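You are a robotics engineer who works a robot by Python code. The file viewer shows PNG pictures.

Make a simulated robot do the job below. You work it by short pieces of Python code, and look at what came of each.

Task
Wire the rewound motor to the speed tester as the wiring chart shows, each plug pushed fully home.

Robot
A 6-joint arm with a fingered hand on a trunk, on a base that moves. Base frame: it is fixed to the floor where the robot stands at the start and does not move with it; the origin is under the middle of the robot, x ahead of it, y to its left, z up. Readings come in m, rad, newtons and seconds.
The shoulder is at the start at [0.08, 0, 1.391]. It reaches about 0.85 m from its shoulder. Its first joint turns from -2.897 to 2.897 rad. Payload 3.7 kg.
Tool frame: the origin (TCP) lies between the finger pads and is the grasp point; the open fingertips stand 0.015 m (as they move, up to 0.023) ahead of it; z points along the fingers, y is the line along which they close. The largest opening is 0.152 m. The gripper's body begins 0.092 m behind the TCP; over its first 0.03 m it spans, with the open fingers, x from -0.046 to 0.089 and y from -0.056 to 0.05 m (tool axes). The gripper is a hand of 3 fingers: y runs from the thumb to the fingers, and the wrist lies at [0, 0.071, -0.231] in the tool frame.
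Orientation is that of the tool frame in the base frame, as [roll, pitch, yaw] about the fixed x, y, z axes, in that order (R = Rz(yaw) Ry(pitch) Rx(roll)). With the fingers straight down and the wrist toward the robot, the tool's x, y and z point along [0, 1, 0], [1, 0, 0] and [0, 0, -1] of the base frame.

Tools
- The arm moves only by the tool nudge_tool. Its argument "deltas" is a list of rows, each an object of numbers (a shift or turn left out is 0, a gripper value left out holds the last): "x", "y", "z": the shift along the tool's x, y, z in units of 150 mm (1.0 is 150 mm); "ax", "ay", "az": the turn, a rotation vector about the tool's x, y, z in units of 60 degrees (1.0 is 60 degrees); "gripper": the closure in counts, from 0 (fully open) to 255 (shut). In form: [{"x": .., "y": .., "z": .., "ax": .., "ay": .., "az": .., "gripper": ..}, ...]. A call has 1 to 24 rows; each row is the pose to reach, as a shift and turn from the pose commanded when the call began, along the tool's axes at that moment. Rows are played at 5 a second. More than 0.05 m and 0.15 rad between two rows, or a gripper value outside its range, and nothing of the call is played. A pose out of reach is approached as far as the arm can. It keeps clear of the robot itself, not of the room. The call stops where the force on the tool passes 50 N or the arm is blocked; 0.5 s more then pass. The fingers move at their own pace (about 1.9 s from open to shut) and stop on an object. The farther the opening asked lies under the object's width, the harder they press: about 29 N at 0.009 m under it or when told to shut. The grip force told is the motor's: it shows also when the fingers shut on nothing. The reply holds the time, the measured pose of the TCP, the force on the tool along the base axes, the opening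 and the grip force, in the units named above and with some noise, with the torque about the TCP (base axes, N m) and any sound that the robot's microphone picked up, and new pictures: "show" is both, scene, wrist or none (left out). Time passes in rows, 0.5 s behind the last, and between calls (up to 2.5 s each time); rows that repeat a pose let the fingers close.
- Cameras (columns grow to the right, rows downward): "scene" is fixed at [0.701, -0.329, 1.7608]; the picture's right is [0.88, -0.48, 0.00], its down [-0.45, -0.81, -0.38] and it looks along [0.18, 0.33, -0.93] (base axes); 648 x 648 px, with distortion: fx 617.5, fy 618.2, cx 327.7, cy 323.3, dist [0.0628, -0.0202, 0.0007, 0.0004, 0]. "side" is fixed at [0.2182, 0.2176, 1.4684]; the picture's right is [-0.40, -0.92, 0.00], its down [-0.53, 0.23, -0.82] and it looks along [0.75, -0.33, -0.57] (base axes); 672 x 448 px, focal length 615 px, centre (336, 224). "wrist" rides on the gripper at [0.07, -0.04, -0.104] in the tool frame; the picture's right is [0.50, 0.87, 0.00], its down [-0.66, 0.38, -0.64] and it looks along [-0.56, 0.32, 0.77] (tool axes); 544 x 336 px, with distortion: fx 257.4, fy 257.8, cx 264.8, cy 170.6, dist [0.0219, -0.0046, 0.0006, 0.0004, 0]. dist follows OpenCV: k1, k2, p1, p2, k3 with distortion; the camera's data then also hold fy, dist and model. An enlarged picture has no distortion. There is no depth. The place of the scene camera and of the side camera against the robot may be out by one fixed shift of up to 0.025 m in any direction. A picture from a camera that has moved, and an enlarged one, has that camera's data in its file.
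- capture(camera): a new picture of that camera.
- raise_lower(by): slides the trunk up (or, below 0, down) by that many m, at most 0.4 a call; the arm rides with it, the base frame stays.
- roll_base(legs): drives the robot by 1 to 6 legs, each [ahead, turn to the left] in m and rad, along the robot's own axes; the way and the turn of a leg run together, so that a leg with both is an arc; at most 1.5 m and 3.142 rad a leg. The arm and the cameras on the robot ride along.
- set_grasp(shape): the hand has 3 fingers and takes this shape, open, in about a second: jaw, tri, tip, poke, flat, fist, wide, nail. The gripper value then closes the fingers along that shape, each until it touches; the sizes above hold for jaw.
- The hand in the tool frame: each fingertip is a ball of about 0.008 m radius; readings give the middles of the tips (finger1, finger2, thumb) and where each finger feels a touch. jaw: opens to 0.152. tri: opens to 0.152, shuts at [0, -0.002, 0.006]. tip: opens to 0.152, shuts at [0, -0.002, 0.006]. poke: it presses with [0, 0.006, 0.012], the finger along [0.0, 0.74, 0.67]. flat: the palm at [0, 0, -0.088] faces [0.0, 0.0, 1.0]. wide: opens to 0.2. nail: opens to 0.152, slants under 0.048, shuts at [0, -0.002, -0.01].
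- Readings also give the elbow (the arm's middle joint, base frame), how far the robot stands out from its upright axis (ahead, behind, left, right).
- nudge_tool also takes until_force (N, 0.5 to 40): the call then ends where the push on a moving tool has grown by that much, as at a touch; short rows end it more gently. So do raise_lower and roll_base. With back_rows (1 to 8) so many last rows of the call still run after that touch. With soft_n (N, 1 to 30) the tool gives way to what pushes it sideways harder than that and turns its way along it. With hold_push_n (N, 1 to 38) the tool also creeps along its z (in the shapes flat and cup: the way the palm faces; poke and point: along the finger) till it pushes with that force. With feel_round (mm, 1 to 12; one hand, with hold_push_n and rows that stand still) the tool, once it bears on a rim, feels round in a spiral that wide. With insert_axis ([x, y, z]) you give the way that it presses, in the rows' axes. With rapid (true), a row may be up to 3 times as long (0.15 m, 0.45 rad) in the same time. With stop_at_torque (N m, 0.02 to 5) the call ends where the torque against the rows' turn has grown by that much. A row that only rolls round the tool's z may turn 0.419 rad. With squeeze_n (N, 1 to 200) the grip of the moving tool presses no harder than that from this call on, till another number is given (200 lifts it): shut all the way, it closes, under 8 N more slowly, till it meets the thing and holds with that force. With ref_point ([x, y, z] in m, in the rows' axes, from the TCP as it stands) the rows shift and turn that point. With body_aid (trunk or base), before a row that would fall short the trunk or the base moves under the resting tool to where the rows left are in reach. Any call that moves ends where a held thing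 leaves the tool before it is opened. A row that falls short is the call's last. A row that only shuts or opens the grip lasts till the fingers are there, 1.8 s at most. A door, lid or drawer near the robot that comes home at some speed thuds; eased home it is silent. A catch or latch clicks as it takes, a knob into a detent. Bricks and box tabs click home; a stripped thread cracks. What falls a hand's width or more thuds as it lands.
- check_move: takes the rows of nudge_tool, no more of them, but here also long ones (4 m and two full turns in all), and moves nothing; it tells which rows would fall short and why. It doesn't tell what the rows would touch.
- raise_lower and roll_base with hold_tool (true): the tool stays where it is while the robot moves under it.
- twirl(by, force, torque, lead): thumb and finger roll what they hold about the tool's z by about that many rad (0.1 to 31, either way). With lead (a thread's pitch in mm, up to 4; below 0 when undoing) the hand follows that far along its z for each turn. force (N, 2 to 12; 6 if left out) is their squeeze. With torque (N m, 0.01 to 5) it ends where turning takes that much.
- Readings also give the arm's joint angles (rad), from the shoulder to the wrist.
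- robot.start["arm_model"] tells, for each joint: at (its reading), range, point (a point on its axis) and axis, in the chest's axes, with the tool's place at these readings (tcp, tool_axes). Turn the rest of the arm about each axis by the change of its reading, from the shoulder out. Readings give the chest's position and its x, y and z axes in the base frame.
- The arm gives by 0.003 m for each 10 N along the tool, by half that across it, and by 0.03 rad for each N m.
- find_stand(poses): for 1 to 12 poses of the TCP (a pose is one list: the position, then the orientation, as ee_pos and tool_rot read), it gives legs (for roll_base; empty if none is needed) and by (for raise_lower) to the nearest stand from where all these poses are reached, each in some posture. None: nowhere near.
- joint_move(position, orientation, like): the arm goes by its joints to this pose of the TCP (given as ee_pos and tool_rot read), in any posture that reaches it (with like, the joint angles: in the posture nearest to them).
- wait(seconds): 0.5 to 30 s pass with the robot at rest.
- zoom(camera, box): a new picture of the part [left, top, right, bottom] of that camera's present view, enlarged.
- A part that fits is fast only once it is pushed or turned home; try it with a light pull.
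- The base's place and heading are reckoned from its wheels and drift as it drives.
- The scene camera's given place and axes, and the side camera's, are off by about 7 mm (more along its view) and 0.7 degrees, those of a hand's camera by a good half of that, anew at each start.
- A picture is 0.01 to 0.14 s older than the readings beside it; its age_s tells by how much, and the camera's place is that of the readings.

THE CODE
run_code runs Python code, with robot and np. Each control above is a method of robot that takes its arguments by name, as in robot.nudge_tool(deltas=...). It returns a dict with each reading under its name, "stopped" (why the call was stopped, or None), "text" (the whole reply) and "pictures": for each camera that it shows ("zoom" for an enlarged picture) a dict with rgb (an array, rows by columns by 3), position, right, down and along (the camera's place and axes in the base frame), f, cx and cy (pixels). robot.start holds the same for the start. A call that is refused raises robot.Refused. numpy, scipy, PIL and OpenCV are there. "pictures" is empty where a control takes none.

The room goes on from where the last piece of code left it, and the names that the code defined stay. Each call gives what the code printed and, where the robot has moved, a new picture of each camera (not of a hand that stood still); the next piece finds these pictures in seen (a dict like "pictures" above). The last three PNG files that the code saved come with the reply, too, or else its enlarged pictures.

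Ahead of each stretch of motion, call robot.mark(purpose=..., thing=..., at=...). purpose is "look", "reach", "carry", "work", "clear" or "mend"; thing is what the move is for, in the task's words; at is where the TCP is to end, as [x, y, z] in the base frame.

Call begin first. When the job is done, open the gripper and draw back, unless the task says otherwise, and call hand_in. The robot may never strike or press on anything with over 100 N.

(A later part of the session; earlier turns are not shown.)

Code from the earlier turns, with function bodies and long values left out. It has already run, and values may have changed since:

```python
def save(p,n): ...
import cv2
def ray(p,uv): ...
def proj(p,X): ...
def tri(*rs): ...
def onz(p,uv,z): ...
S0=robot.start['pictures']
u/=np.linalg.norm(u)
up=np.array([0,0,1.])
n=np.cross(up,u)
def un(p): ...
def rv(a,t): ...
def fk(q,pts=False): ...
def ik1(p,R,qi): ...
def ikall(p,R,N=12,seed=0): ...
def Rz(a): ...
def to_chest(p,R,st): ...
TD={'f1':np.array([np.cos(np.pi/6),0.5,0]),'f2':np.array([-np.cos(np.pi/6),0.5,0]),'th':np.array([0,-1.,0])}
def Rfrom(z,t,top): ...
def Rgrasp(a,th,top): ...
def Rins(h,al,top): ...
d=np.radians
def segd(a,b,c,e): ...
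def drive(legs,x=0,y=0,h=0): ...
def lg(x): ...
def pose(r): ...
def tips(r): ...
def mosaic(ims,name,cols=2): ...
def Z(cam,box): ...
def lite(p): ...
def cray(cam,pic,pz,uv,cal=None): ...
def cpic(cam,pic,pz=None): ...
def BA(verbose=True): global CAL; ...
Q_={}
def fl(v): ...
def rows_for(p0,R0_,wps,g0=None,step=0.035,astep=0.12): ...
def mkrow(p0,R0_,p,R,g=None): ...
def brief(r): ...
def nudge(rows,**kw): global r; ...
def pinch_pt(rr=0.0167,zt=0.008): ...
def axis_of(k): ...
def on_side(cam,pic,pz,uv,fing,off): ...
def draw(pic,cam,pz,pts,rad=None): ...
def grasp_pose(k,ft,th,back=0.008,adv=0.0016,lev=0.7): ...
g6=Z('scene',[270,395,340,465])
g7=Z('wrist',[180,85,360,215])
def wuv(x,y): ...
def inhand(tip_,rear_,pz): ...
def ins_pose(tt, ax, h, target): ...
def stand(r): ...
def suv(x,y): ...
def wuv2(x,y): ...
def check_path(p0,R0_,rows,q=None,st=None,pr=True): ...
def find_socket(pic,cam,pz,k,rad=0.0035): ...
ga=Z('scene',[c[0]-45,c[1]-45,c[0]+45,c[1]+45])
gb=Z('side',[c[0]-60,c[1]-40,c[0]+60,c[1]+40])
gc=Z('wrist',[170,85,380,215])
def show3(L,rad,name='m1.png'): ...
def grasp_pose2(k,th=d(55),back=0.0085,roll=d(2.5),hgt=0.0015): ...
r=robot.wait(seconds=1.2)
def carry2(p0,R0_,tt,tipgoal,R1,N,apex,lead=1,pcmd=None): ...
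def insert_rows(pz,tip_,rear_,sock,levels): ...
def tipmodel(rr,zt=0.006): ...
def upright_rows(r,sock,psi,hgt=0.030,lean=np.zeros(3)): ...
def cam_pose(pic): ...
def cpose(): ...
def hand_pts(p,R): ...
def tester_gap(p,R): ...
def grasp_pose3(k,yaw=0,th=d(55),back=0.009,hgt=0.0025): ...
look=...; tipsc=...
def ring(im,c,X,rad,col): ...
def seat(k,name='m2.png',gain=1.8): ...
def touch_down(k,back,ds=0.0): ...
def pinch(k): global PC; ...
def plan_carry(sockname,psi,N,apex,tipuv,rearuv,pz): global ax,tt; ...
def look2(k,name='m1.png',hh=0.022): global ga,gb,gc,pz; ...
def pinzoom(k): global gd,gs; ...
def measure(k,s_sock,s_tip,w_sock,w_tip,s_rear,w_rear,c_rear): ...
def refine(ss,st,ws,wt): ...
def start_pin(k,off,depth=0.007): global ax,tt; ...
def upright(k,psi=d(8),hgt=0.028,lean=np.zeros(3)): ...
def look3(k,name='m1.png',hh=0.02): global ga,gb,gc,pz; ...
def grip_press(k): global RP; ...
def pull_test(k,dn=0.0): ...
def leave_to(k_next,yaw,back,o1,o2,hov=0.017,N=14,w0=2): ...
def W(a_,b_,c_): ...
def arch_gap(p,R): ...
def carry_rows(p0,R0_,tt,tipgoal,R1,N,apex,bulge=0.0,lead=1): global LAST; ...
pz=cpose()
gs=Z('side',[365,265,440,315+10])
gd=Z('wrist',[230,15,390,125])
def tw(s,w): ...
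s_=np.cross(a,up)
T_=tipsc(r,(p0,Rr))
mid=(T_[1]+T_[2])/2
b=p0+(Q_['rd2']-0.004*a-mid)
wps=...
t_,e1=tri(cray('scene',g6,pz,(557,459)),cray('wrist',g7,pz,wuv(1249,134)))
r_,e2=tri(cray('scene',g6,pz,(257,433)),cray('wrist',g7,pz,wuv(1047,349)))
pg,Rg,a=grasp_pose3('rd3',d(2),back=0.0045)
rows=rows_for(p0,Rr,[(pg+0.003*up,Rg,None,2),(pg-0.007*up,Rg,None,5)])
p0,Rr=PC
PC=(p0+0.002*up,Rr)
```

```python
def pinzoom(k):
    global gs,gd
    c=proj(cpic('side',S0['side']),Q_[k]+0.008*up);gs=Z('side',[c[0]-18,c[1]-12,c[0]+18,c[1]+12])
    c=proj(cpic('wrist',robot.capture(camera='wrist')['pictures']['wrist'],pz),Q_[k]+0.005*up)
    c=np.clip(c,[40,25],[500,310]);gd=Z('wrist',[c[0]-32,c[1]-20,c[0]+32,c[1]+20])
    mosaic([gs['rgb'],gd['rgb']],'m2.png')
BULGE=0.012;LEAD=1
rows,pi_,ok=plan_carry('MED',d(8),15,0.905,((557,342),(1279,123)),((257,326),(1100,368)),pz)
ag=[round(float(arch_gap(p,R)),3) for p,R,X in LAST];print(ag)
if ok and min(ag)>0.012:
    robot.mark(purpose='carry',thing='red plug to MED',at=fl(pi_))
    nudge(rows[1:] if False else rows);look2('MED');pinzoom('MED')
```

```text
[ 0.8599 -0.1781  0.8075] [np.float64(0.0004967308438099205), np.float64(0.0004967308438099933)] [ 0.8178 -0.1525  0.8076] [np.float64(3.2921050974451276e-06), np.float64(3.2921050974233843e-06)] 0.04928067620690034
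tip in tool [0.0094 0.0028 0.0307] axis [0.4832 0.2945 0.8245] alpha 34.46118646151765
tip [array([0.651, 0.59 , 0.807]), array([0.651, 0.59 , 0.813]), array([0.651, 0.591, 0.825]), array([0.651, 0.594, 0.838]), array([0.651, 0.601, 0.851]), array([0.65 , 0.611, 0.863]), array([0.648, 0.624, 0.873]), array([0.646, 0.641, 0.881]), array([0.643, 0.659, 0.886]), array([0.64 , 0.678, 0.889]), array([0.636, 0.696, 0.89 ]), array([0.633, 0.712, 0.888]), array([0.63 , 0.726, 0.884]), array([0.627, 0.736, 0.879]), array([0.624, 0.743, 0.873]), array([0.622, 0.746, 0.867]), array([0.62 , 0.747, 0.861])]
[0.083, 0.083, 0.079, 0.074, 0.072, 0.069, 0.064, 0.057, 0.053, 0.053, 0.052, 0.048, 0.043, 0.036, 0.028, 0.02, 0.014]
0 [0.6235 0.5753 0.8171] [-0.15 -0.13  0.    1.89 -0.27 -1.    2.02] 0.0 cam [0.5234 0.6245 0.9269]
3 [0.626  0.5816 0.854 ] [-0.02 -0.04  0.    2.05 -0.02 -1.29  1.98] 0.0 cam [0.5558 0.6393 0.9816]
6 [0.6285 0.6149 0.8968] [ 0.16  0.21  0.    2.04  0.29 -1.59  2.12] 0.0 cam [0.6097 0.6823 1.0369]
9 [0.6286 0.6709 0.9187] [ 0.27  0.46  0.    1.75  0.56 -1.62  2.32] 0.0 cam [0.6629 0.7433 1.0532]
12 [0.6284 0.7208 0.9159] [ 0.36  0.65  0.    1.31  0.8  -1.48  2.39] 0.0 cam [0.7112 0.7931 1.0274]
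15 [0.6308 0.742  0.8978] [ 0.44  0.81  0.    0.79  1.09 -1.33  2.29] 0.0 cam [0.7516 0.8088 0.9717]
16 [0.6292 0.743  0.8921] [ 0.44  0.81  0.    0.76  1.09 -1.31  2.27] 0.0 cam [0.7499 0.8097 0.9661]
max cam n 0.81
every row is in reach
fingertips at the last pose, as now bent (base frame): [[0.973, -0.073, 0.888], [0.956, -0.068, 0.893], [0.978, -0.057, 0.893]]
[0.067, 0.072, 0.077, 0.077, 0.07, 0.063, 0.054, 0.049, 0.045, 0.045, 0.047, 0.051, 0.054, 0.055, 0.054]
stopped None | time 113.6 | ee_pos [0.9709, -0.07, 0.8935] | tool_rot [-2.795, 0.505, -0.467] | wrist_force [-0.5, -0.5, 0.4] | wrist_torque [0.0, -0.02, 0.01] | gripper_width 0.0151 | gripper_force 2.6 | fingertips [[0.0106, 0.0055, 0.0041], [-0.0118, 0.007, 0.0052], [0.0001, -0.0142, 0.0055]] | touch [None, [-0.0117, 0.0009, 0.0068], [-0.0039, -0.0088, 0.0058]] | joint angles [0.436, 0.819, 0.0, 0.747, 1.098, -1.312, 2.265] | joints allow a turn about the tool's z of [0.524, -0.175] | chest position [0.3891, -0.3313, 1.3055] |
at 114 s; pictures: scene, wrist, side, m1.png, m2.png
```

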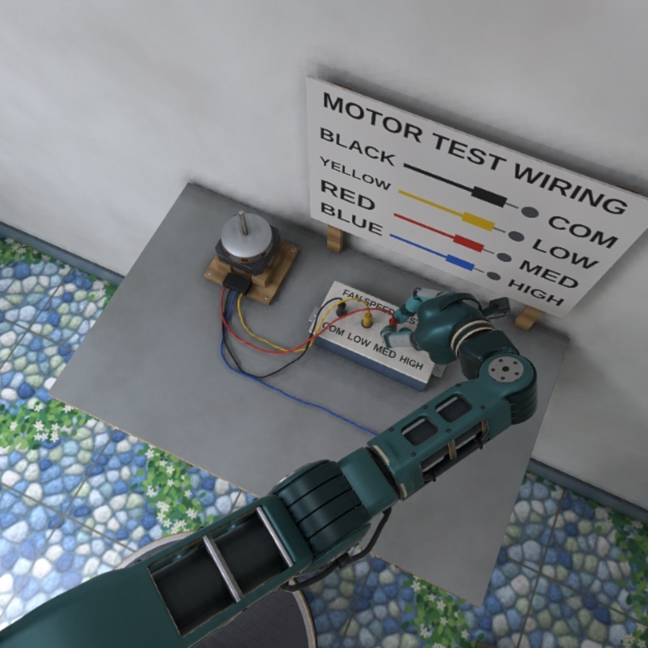

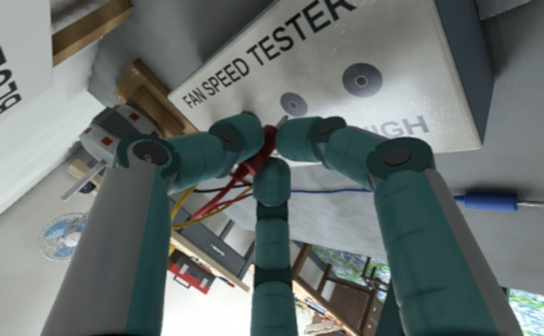

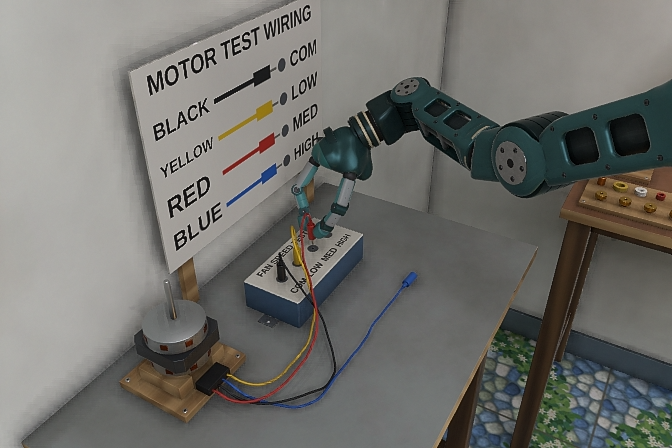

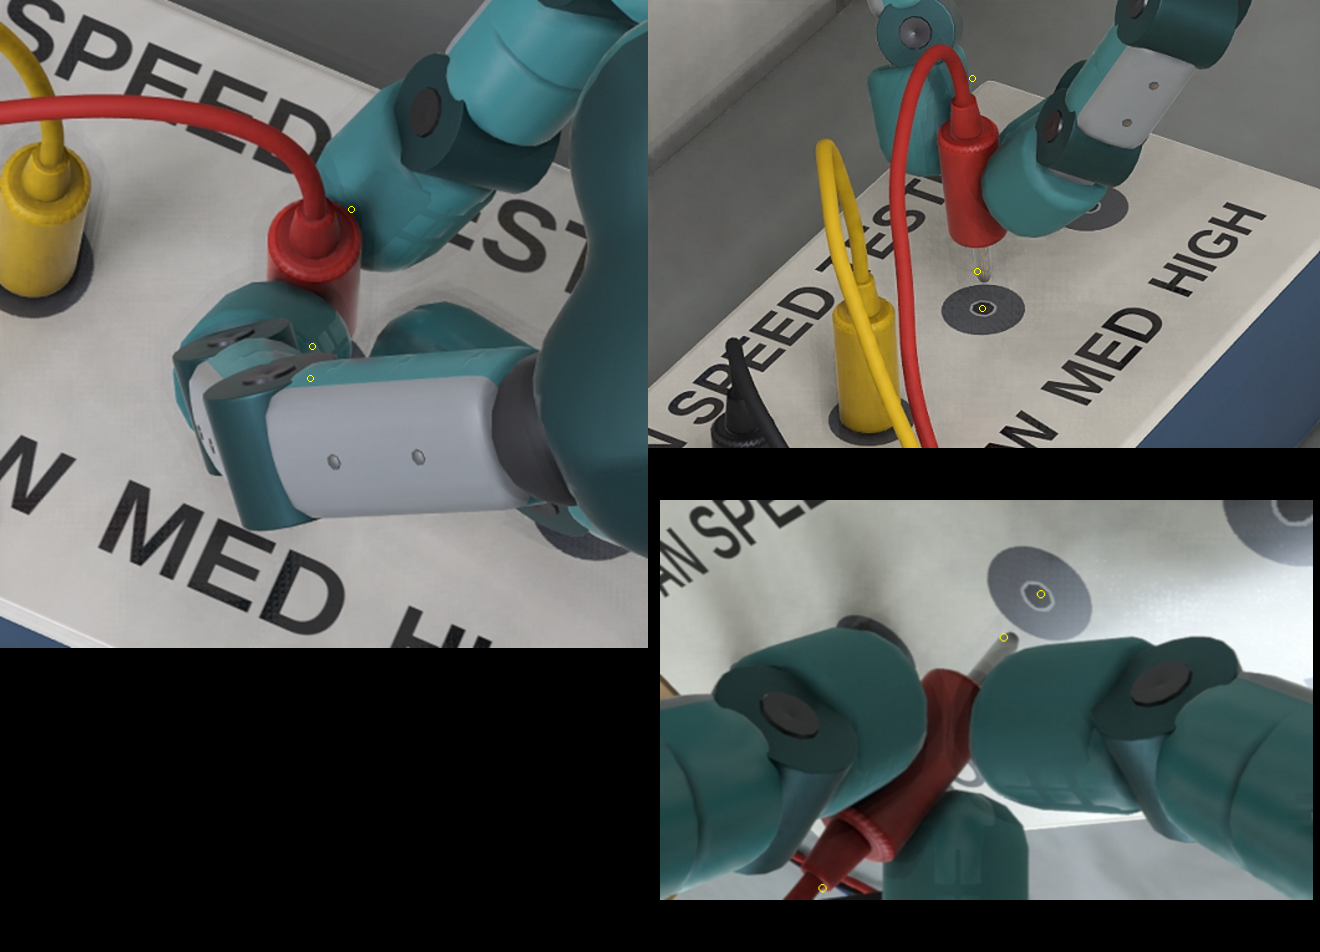

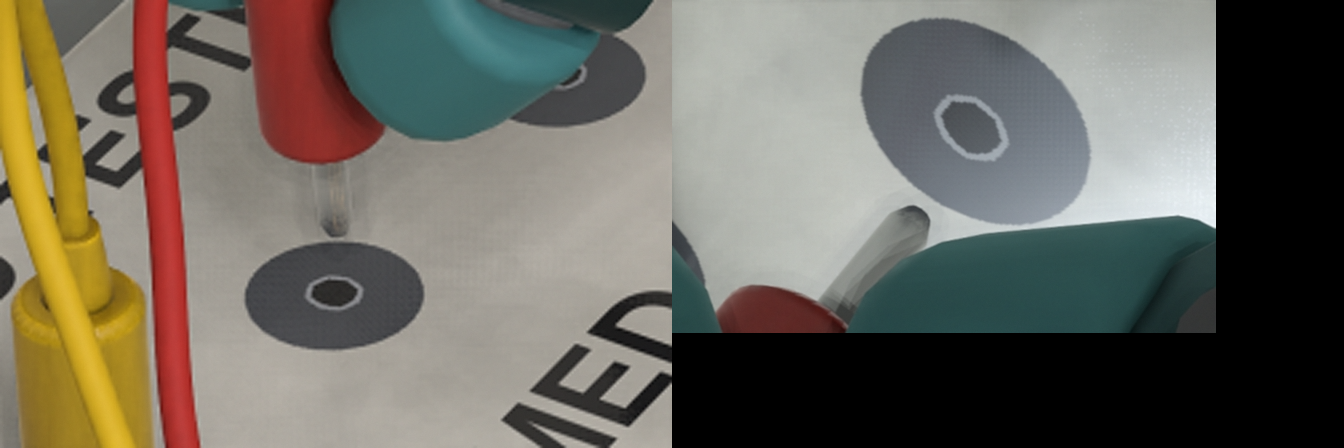

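```python
sock,tip_,rear_=measure('MED',(982.5,309),(984,281),(1038,596),(1014,635),(963,100),(819,876),(316,212))
off=refine((334,293),(336,234),(971,128),(919,210))
print([un(t-Q_['MED']) for t in tipsc(r,pz)])
```

```text
sock [-0.0004 -0.0001  0.0002] [np.float64(0.0001527026824410524), np.float64(0.00015270268244092983)]
tip-sock [-0.0006 -0.0009  0.0083] [np.float64(0.0001910655969267732), np.float64(0.00019106559692664898)]
rear-tip A [-0.0044  0.0009  0.0494] [np.float64(0.0001481857954611142), np.float64(0.00014818579546114834)]
rear-tip B [-0.0049  0.0004  0.0497] [np.float64(0.00042607673358099673), np.float64(0.00042607673358103484)]
refined [-0.0005 -0.0007  0.0081] [np.float64(0.0002598215995448572), np.float64(0.0002598215995448979)]
[array([ 0.0156, -0.0041,  0.0311]), array([-0.002 , -0.0142,  0.0406]), array([0.0011, 0.0099, 0.0408])]
at 114 s; pictures: none, as the robot has not moved
```

```python
start_pin('MED',off,depth=0.0065);pinzoom('MED');print([un(t-Q_['MED']) for t in tipsc(r,pz)])
```

```text
tip in tool [0.01   0.0046 0.0324] axis [0.5496 0.3312 0.767 ] alpha 39.91781773709524
stopped None | time 115.4 | ee_pos [0.9733, -0.0735, 0.8789] | tool_rot [-2.732, 0.581, -0.433] | wrist_force [0.3, -0.2, 1.6] | wrist_torque [0.04, -0.02, 0.0] | gripper_width 0.0147 | gripper_force 3.1 | fingertips [[0.0089, 0.0052, 0.0039], [-0.0118, 0.007, 0.0052], [0.0005, -0.0144, 0.0052]] | touch [None, [-0.0115, 0.0004, 0.0078], [-0.0041, -0.0092, 0.0069]] | joint angles [0.469, 1.011, 0.0, 0.213, 1.272, -1.239, 1.951] | joints allow a turn about the tool's z of [0.0, 0.0] | chest position [0.3873, -0.3323, 1.3064] | 
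[array([ 0.0173, -0.0071,  0.0163]), array([ 0.0018, -0.017 ,  0.0261]), array([0.0053, 0.0074, 0.0265])]
at 115 s; pictures: scene, wrist, side, m1.png, m2.png
```

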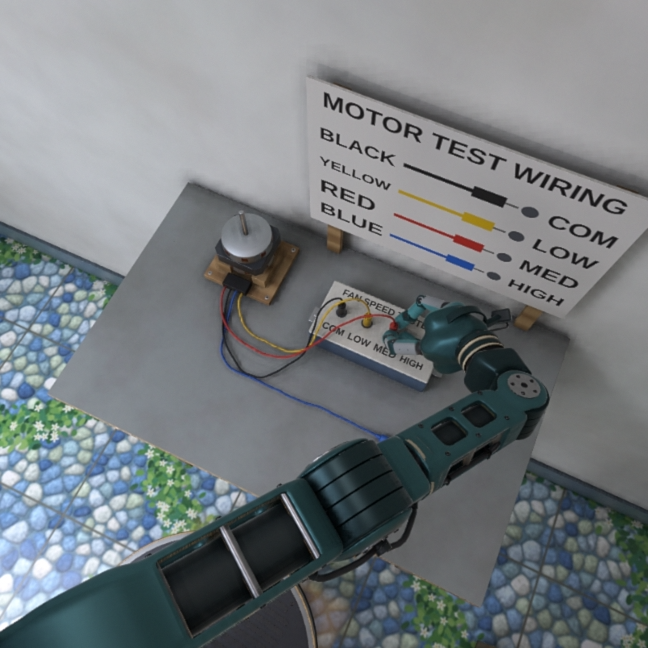

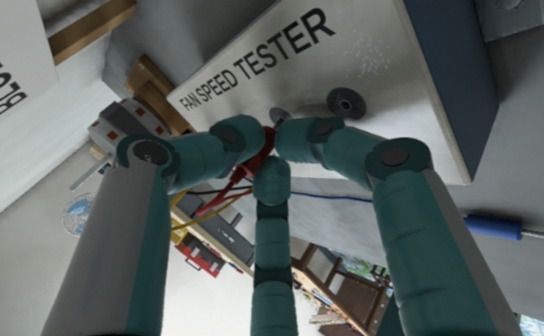

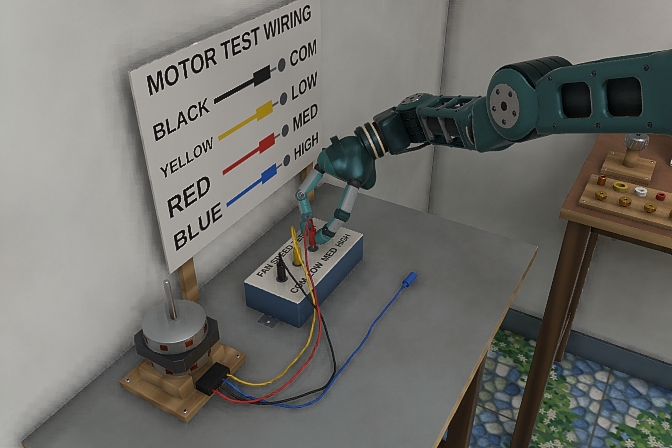

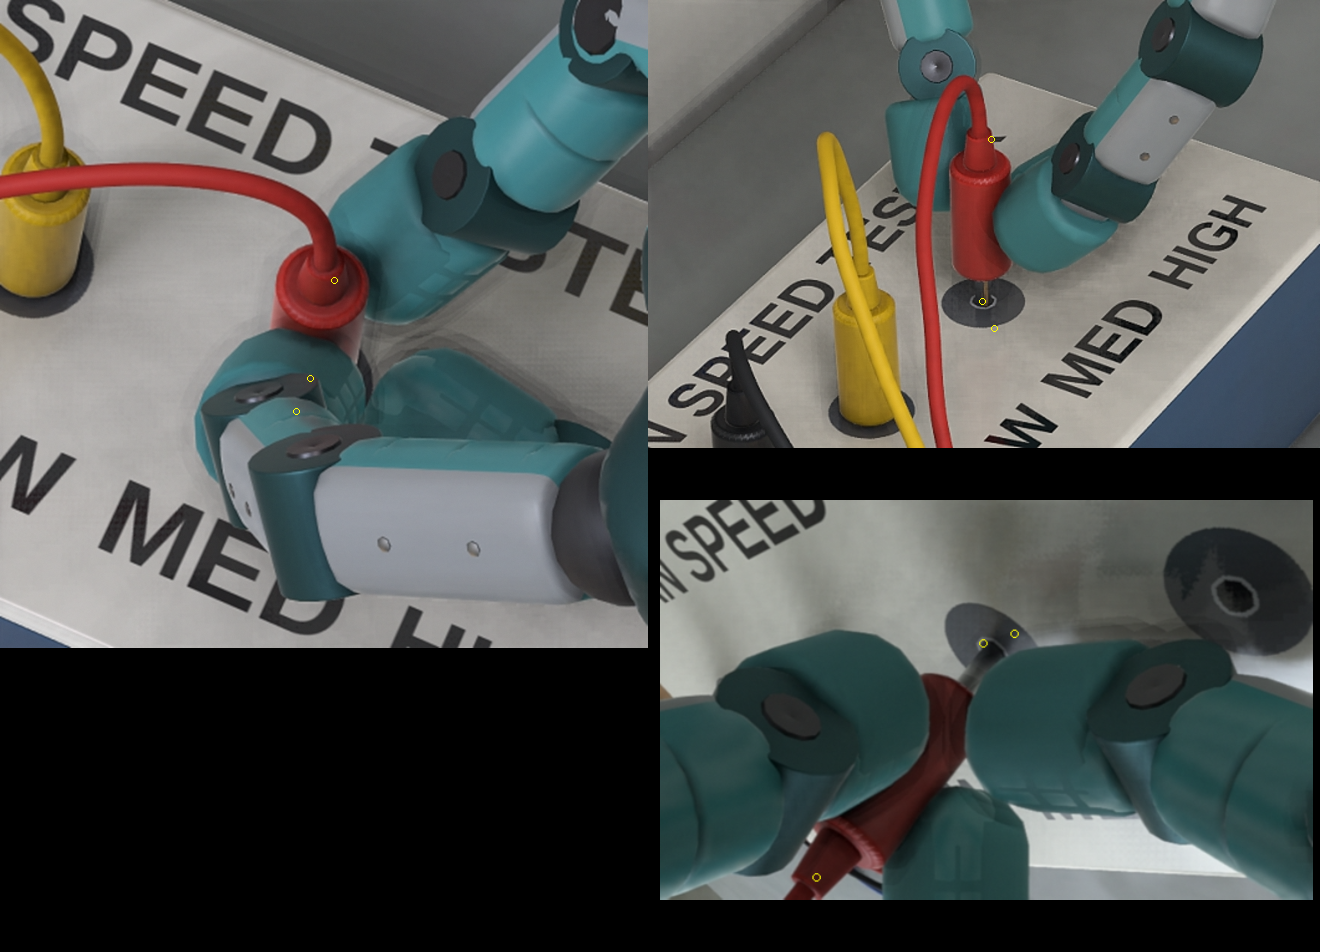

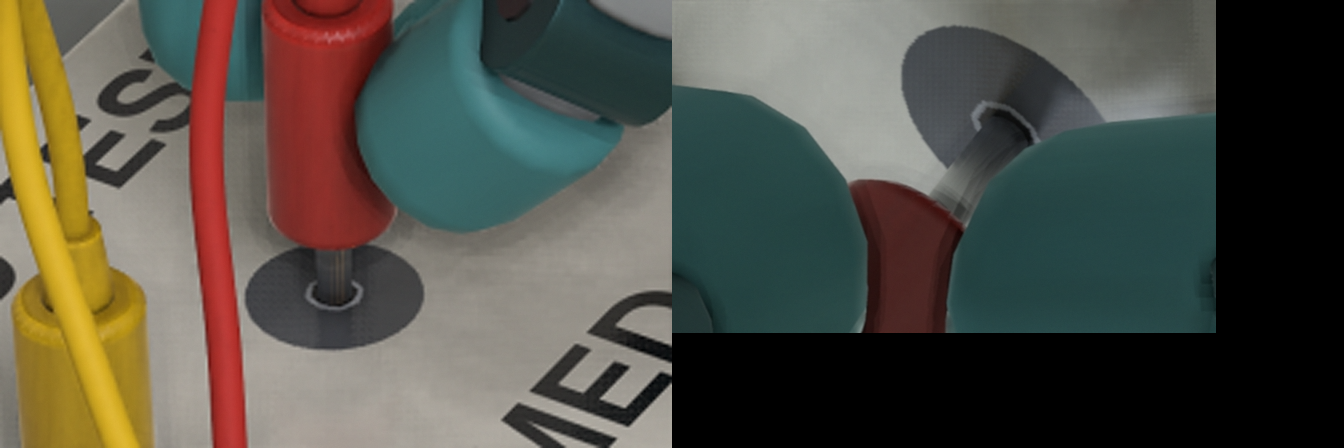

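```python
upright('MED',lean=-0.001*u-0.001*n)
```

```text
0 [0.6321 0.7406 0.8778] [ 0.46  1.1   0.    0.03  1.27 -1.19  1.85] 0.0025 cam [0.7554 0.8076 0.9471]
1 [0.632  0.7406 0.8788] [ 0.43  1.12  0.    0.03  1.17 -1.15  1.88] 0.012 cam [0.747 0.809 0.96 ]
2 [0.6305 0.7413 0.8801] [ 0.38  1.15  0.    0.03  1.06 -1.1   1.92] 0.022 cam [0.7346 0.8114 0.9736]
3 [0.627  0.7428 0.8819] [ 0.33  1.18  0.    0.03  0.92 -1.05  1.99] 0.031 cam [0.7189 0.8149 0.9861]
4 [0.6232 0.7444 0.8836] [ 0.27  1.21  0.    0.03  0.77 -1.    2.08] 0.0384 cam [0.7015 0.8187 0.9969]
5 [0.6203 0.7456 0.8849] [ 0.22  1.22  0.    0.03  0.64 -0.96  2.16] 0.0428 cam [0.6874 0.8218 1.004 ]
6 [0.6191 0.746  0.8854] [ 0.19  1.23  0.    0.03  0.56 -0.94  2.21] 0.0447 cam [0.6796 0.8233 1.0074]
max cam n 0.823
stopped None | time 117.1 | ee_pos [0.9695, -0.0609, 0.887] | tool_rot [3.137, -0.003, -0.564] | wrist_force [-0.2, -0.8, 0.5] | wrist_torque [-0.01, -0.02, 0.04] | gripper_width 0.0256 | gripper_force 0.0 | fingertips [[0.018, 0.0112, 0.0059], [-0.0182, 0.0101, 0.0056], [0.0002, -0.0214, 0.0058]] | joint angles [0.18, 0.7, 0.0, 1.196, 0.412, -1.332, 2.503] | joints allow a turn about the tool's z of [0.349, -1.047] | chest position [0.3873, -0.3319, 1.3062] | 
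tips [array([ 0.0187, -0.0031,  0.0277]), array([-0.0153, -0.0155,  0.0279]), array([-0.0099,  0.0206,  0.0276])] centre [-0.0021  0.0007  0.0277]
at 117 s; pictures: scene, wrist, side, m1.png
```

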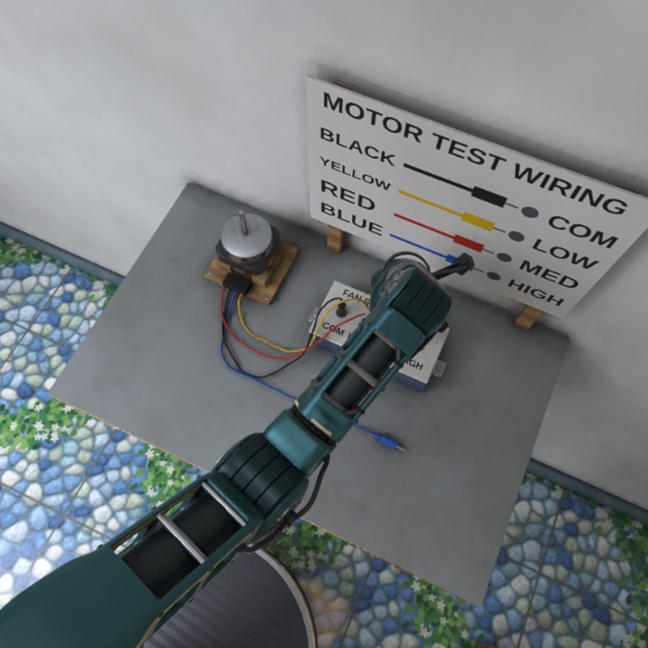

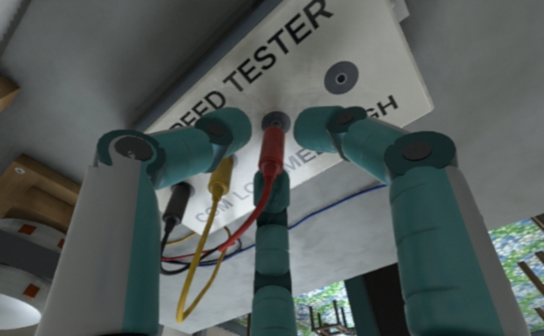

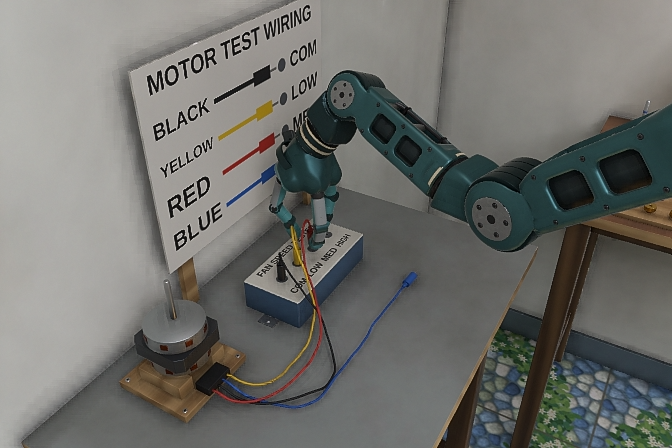

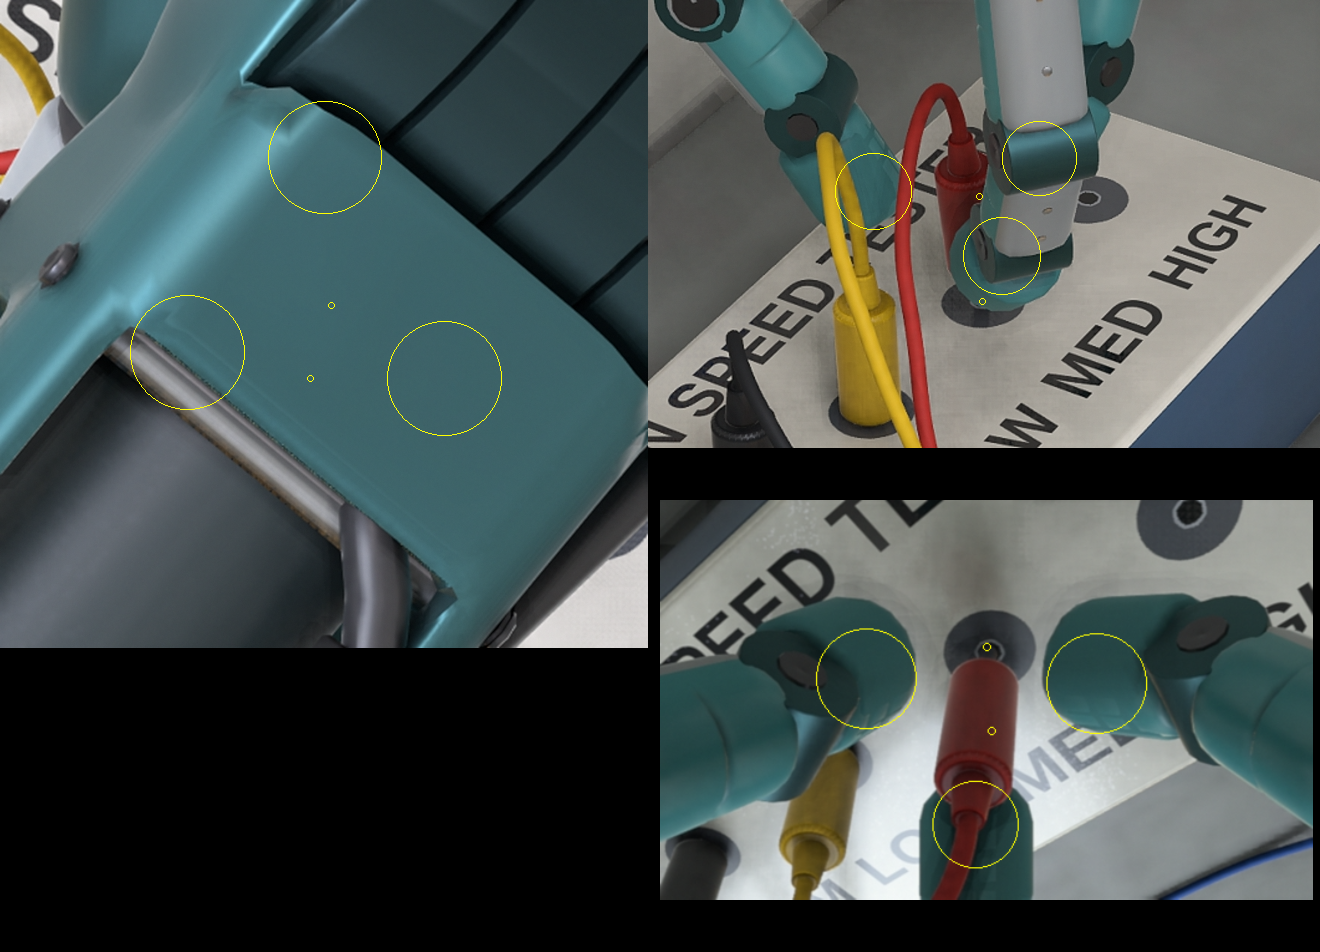

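```python
def grip(k):
    p0,Rr=cpose();cen=sum(tipsc(r,(p0,Rr)))/3
    sh=Q_[k]-cen-0.0018*(Rr@TD['th']);sh[2]=0;print('shift',un(sh))
    rows=[mkrow(p0,Rr,p0+sh*s-dz*up,Rr,g) for s,dz,g in [(0.5,0,220),(1,0.0005,232),(1,0.001,244),(1,0.002,255),(1,0.002,255)]]
    nudge(rows,squeeze_n=22);look3(k);print('force',un(np.array(r['wrist_force'])))
grip('MED')
```

```text
shift [ 0.0028 -0.0023  0.    ]
stopped None | time 118.7 | ee_pos [0.9701, -0.063, 0.8837] | tool_rot [3.137, -0.001, -0.564] | wrist_force [0.6, -0.2, -0.3] | wrist_torque [0.0, -0.04, 0.03] | gripper_width 0.0131 | gripper_force 11.7 | fingertips [[0.0069, 0.004, 0.0052], [-0.0145, 0.0083, 0.0061], [0.0001, -0.0176, 0.0062]] | touch [[0.0011, -0.001, 0.0081], None, None] | joint angles [0.188, 0.695, 0.0, 1.197, 0.419, -1.332, 2.494] | joints allow a turn about the tool's z of [0.349, -1.047] | chest position [0.3873, -0.3321, 1.3061] | 
tips [array([ 0.0099, -0.0029,  0.0252]), array([-0.0084, -0.0148,  0.0243]), array([-0.0044,  0.0147,  0.0241])] centre [-0.001  -0.001   0.0245]
force [ 0.5153  0.3667 -0.3   ]
at 119 s; pictures: scene, wrist, side, m1.png
```

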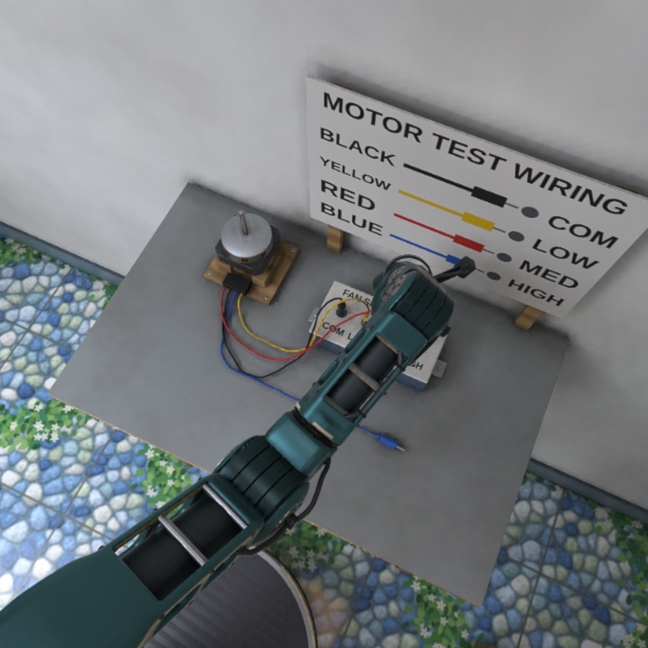

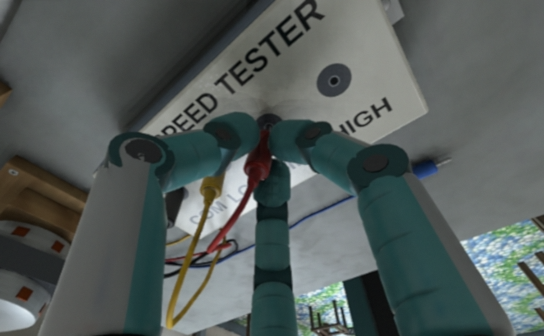

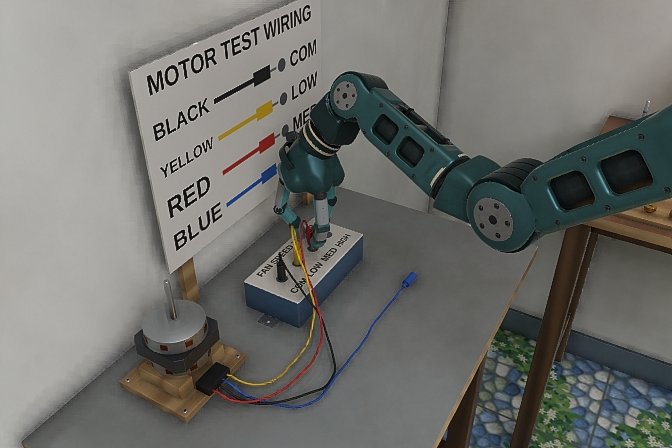

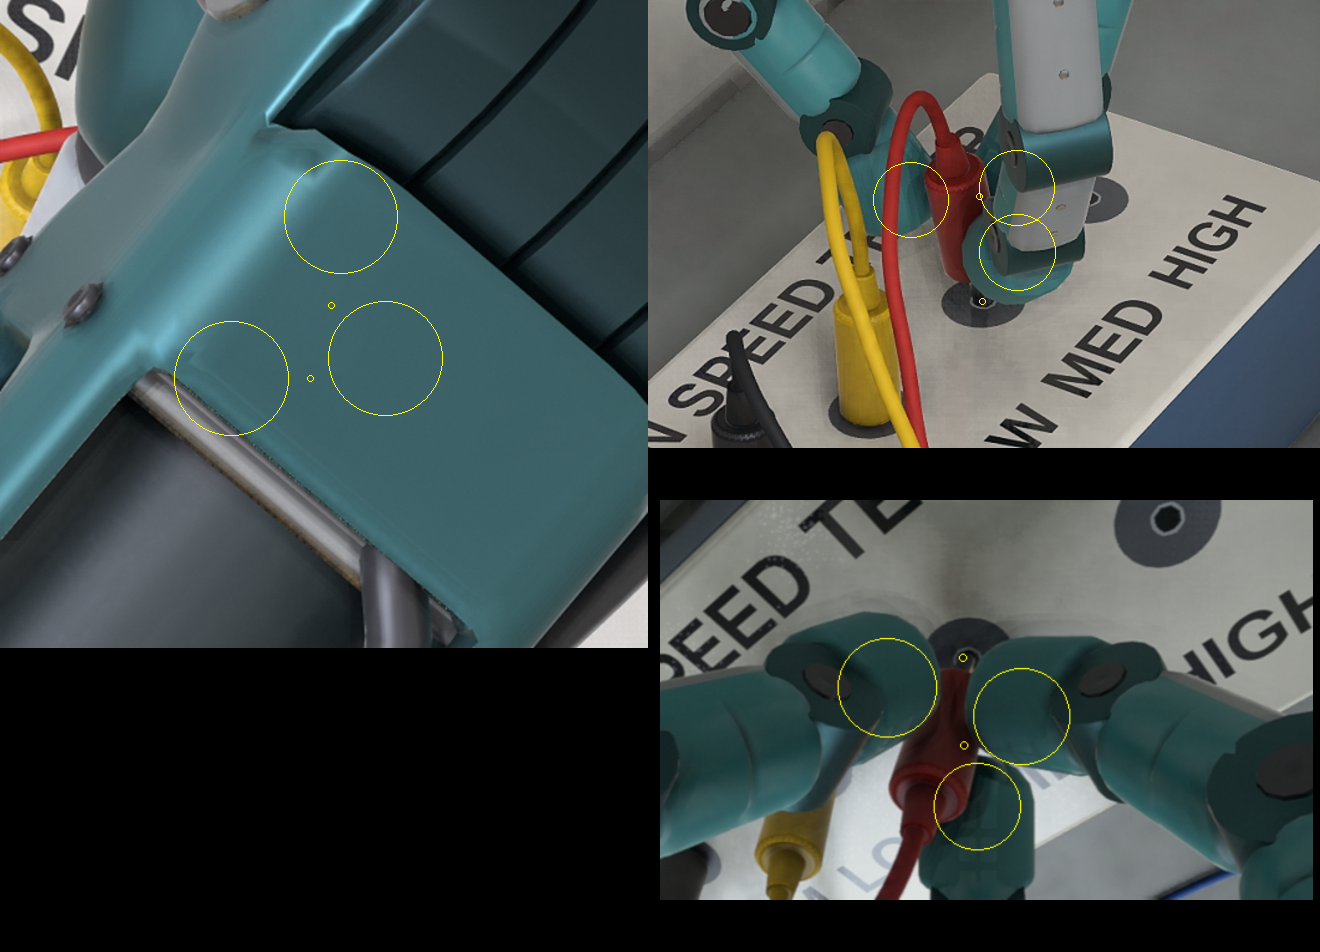

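```python
rear_,e=tri(cray('side',gb,pz,suv(944,144)),cray('wrist',gc,pz,wuv2(915,830)));print(un(rear_-Q_['MED']),e)
p0,Rr=cpose()
sh=W(-0.0035,0.002,0.002)
robot.mark(purpose='mend',thing='red plug in MED',at=fl(p0+sh))
nudge([mkrow(p0,Rr,p0+sh*s,Rr,212) for s in(0,0.1,0.6,1)]);look3('MED')
```

```text
[-0.008   0.0028  0.0455] [np.float64(0.0004724341321882794), np.float64(0.0004724341321883107)]
stopped None | time 121.2 | ee_pos [0.9709, -0.0581, 0.8857] | tool_rot [3.137, -0.003, -0.564] | wrist_force [0.5, 1.7, 0.2] | wrist_torque [0.01, -0.02, 0.01] | gripper_width 0.026 | gripper_force 0.0 | fingertips [[0.0178, 0.0097, 0.0059], [-0.0183, 0.009, 0.0057], [-0.0002, -0.0215, 0.0064]] | joint angles [0.18, 0.7, 0.0, 1.194, 0.415, -1.33, 2.501] | joints allow a turn about the tool's z of [0.349, -1.047] | chest position [0.3875, -0.332, 1.3062] | 
tips [array([ 0.018 , -0.0005,  0.0269]), array([-0.0158, -0.0132,  0.0271]), array([-0.0102,  0.0219,  0.0263])] centre [-0.0027  0.0027  0.0268]
at 121 s; pictures: scene, wrist, side, m1.png
```

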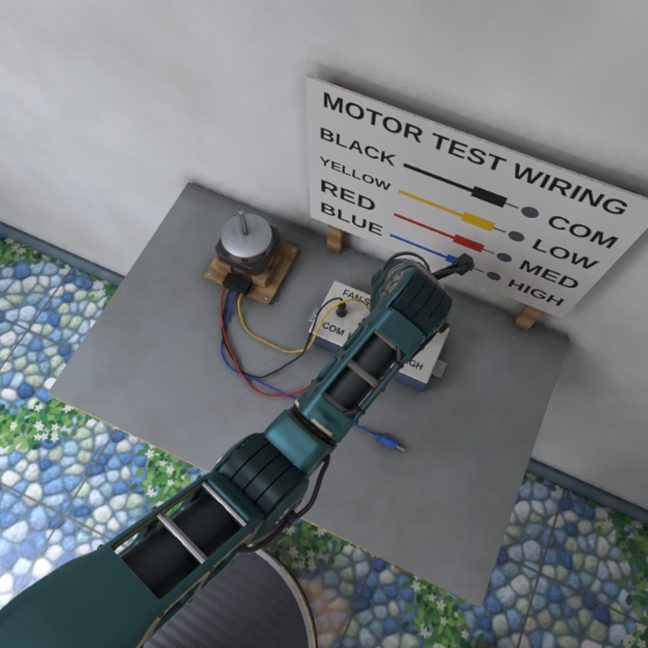

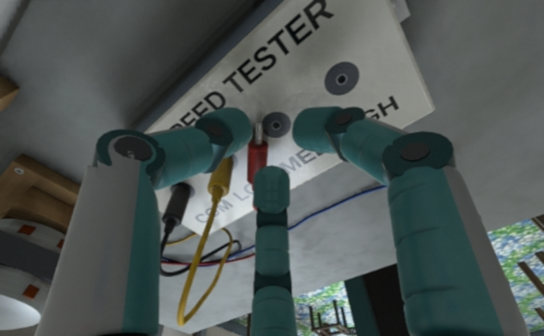

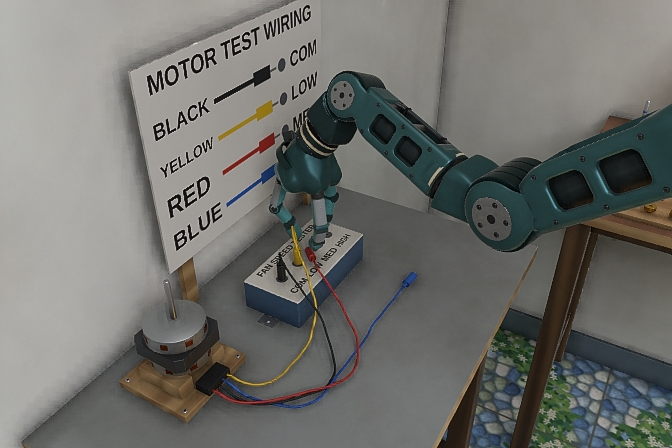

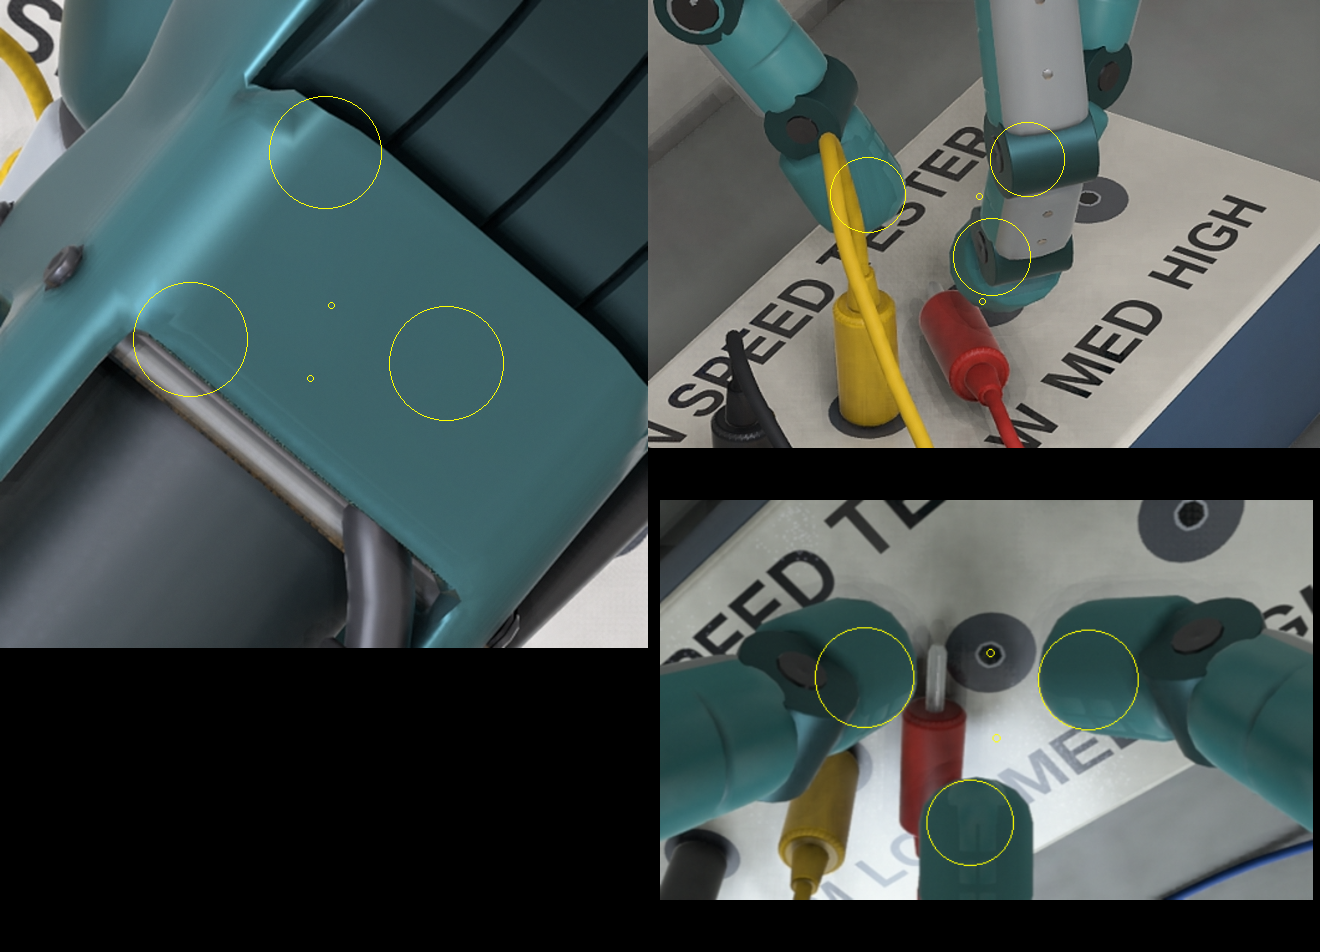

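```python
pz=cpose()
gs=Z('side',[290,235,335,275]);gd=Z('wrist',[215,105,325,205]);gs2=Z('side',[265,215,375,400])
mosaic([gs['rgb'],cv2.resize(gd['rgb'],None,fx=1.3,fy=1.3)],'m1.png');mosaic([gs2['rgb']],'m2.png',1)
t_,e=tri(cray('side',gb,pz,suv(930,278)),cray('wrist',gc,pz,wuv2(937,646)));print(un(t_),e)
cs_=cpic('side',gb);cw=cpic('wrist',gc,pz)
for nm,c,uv in[('side rear',cs_,suv(989,396)),('side ctr',cs_,suv(964,346)),('wrist tip',cw,wuv2(937,646)),('wrist shoulder',cw,wuv2(934,715))]:
    print(nm,un(onz(c,uv,Q_['MED'][2]+0.0065)))
print(un(Q_['LOW']),un(Q_['MED']),un(Q_['HIGH']))
```

```text
[0.615  0.7571 0.857 ] [np.float64(0.0001173431620929596), np.float64(0.00011734316209292974)]
side rear [0.5865 0.7234 0.8579]
side ctr [0.5979 0.7371 0.8579]
wrist tip [0.6152 0.7576 0.8579]
wrist shoulder [0.605  0.746  0.8579]
[0.5762 0.7462 0.8516] [0.6201 0.747  0.8514] [0.6643 0.7479 0.8511]
at 121 s; pictures: m1.png, m2.png
```

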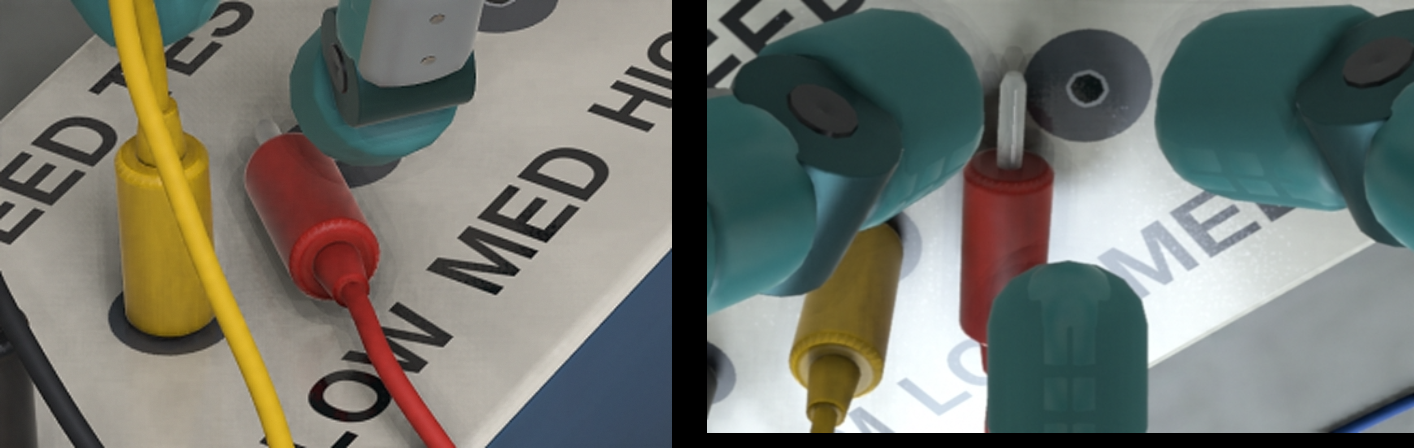

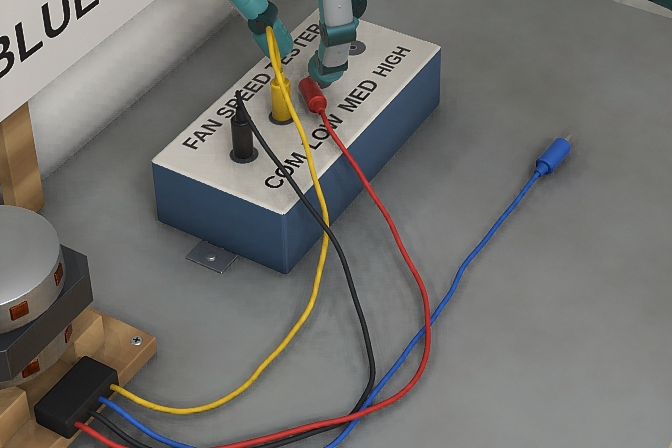

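```python
LID=Q_['MED'][2]
Q_['rd4tip']=W(0.615,0.757,LID+0.0058);a=W(0.665,0.747,0);Q_['rd4']=Q_['rd4tip']-0.028*a+0.001*up;Q_['rd4rear']=Q_['rd4tip']-0.0497*a+0.002*up
s_=np.cross(a,up)
p0,Rr=cpose();Rl=Rins(Rz(-d(26))@u,0,'f1')
pl=Q_['rd4']-0.002*a-0.005*s_;pl[2]=LID+0.0095+0.006
ph=pl.copy();ph[2]=p0[2]
wps=[(ph,Rl,206,4),(pl+0.006*up,Rl,206,3),(pl,Rl,206,3)]
rows=rows_for(p0,Rr,wps,g0=206)
for k,t in zip(TD,tipmodel(0.0231)):
    X=pl+Rl@t;v=X-Q_['rd4'];print(k,round(v@a,4),round(v@s_,4),'to yellow',round(np.linalg.norm((X-Q_['LOW'])[:2]),4))
mx=check_path(p0,Rr,rows);ck=robot.check_move(deltas=rows)['text'];print(ck)
def look4(k,X=None):
    global ga,gb,gc,pz
    pz=cpose();X=Q_[k]+0.008*up if X is None else X
    c=proj(cpic('scene',S0['scene']),X);ga=Z('scene',[c[0]-35,c[1]-35,c[0]+35,c[1]+35])
    c=proj(cpic('side',S0['side']),X);gb=Z('side',[c[0]-45,c[1]-30,c[0]+45,c[1]+30])
    gc=Z('wrist',[180,85,370,215]);T_=tipsc(r,pz)
    show3(T_+[Q_[k+x] for x in('','tip','rear')],[0.008]*3+[0]*3)
    print('tips',[un(t)-[0,0,LID] for t in T_])
if 'every row is in reach' in ck:
    robot.mark(purpose='mend',thing='red plug',at=fl(pl))
    nudge(rows,until_force=3.5);look4('rd4')
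```

```text
f1 0.0042 0.0172 to yellow 0.0403
f2 -0.0244 -0.0107 to yellow 0.0215
th 0.0141 -0.0215 to yellow 0.0201
0 [0.6113 0.7462 0.8842] [ 0.16  0.67  0.    1.23  0.36 -1.31  2.59] 0.0 cam [0.6778 0.8185 1.0061]
3 [0.5913 0.7379 0.8842] [ 0.09  0.61  0.    1.35  0.17 -1.29  2.89] 0.0 cam [0.6727 0.7927 1.0062]
6 [0.5913 0.7379 0.8729] [ 0.09  0.6   0.    1.33  0.18 -1.25  2.88] 0.0 cam [0.6727 0.7927 0.9949]
9 [0.5913 0.7379 0.8669] [ 0.09  0.6   0.    1.31  0.18 -1.23  2.88] 0.0 cam [0.6727 0.7927 0.9889]
max cam n 0.819
every row is in reach
fingertips at the last pose, as now bent (base frame): [[0.949, -0.064, 0.862], [0.925, -0.036, 0.862], [0.961, -0.03, 0.862]]
stopped None | time 123.8 | ee_pos [0.9452, -0.0442, 0.8686] | tool_rot [-3.139, 0.004, -0.872] | wrist_force [0.4, 0.7, 0.3] | wrist_torque [-0.02, -0.02, -0.03] | gripper_width 0.0286 | gripper_force 0.1 | fingertips [[0.0195, 0.0113, 0.0061], [-0.0205, 0.0115, 0.0065], [0.0003, -0.023, 0.0057]] | joint angles [0.096, 0.595, 0.0, 1.325, 0.183, -1.243, 2.88] | joints allow a turn about the tool's z of [0.0, -1.571] | chest position [0.3875, -0.332, 1.3061] | 
tips [array([0.6119, 0.728 , 0.0106]), array([0.572 , 0.725 , 0.0104]), array([0.5903, 0.7609, 0.0111])]
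at 124 s; pictures: scene, wrist, side, m1.png
```

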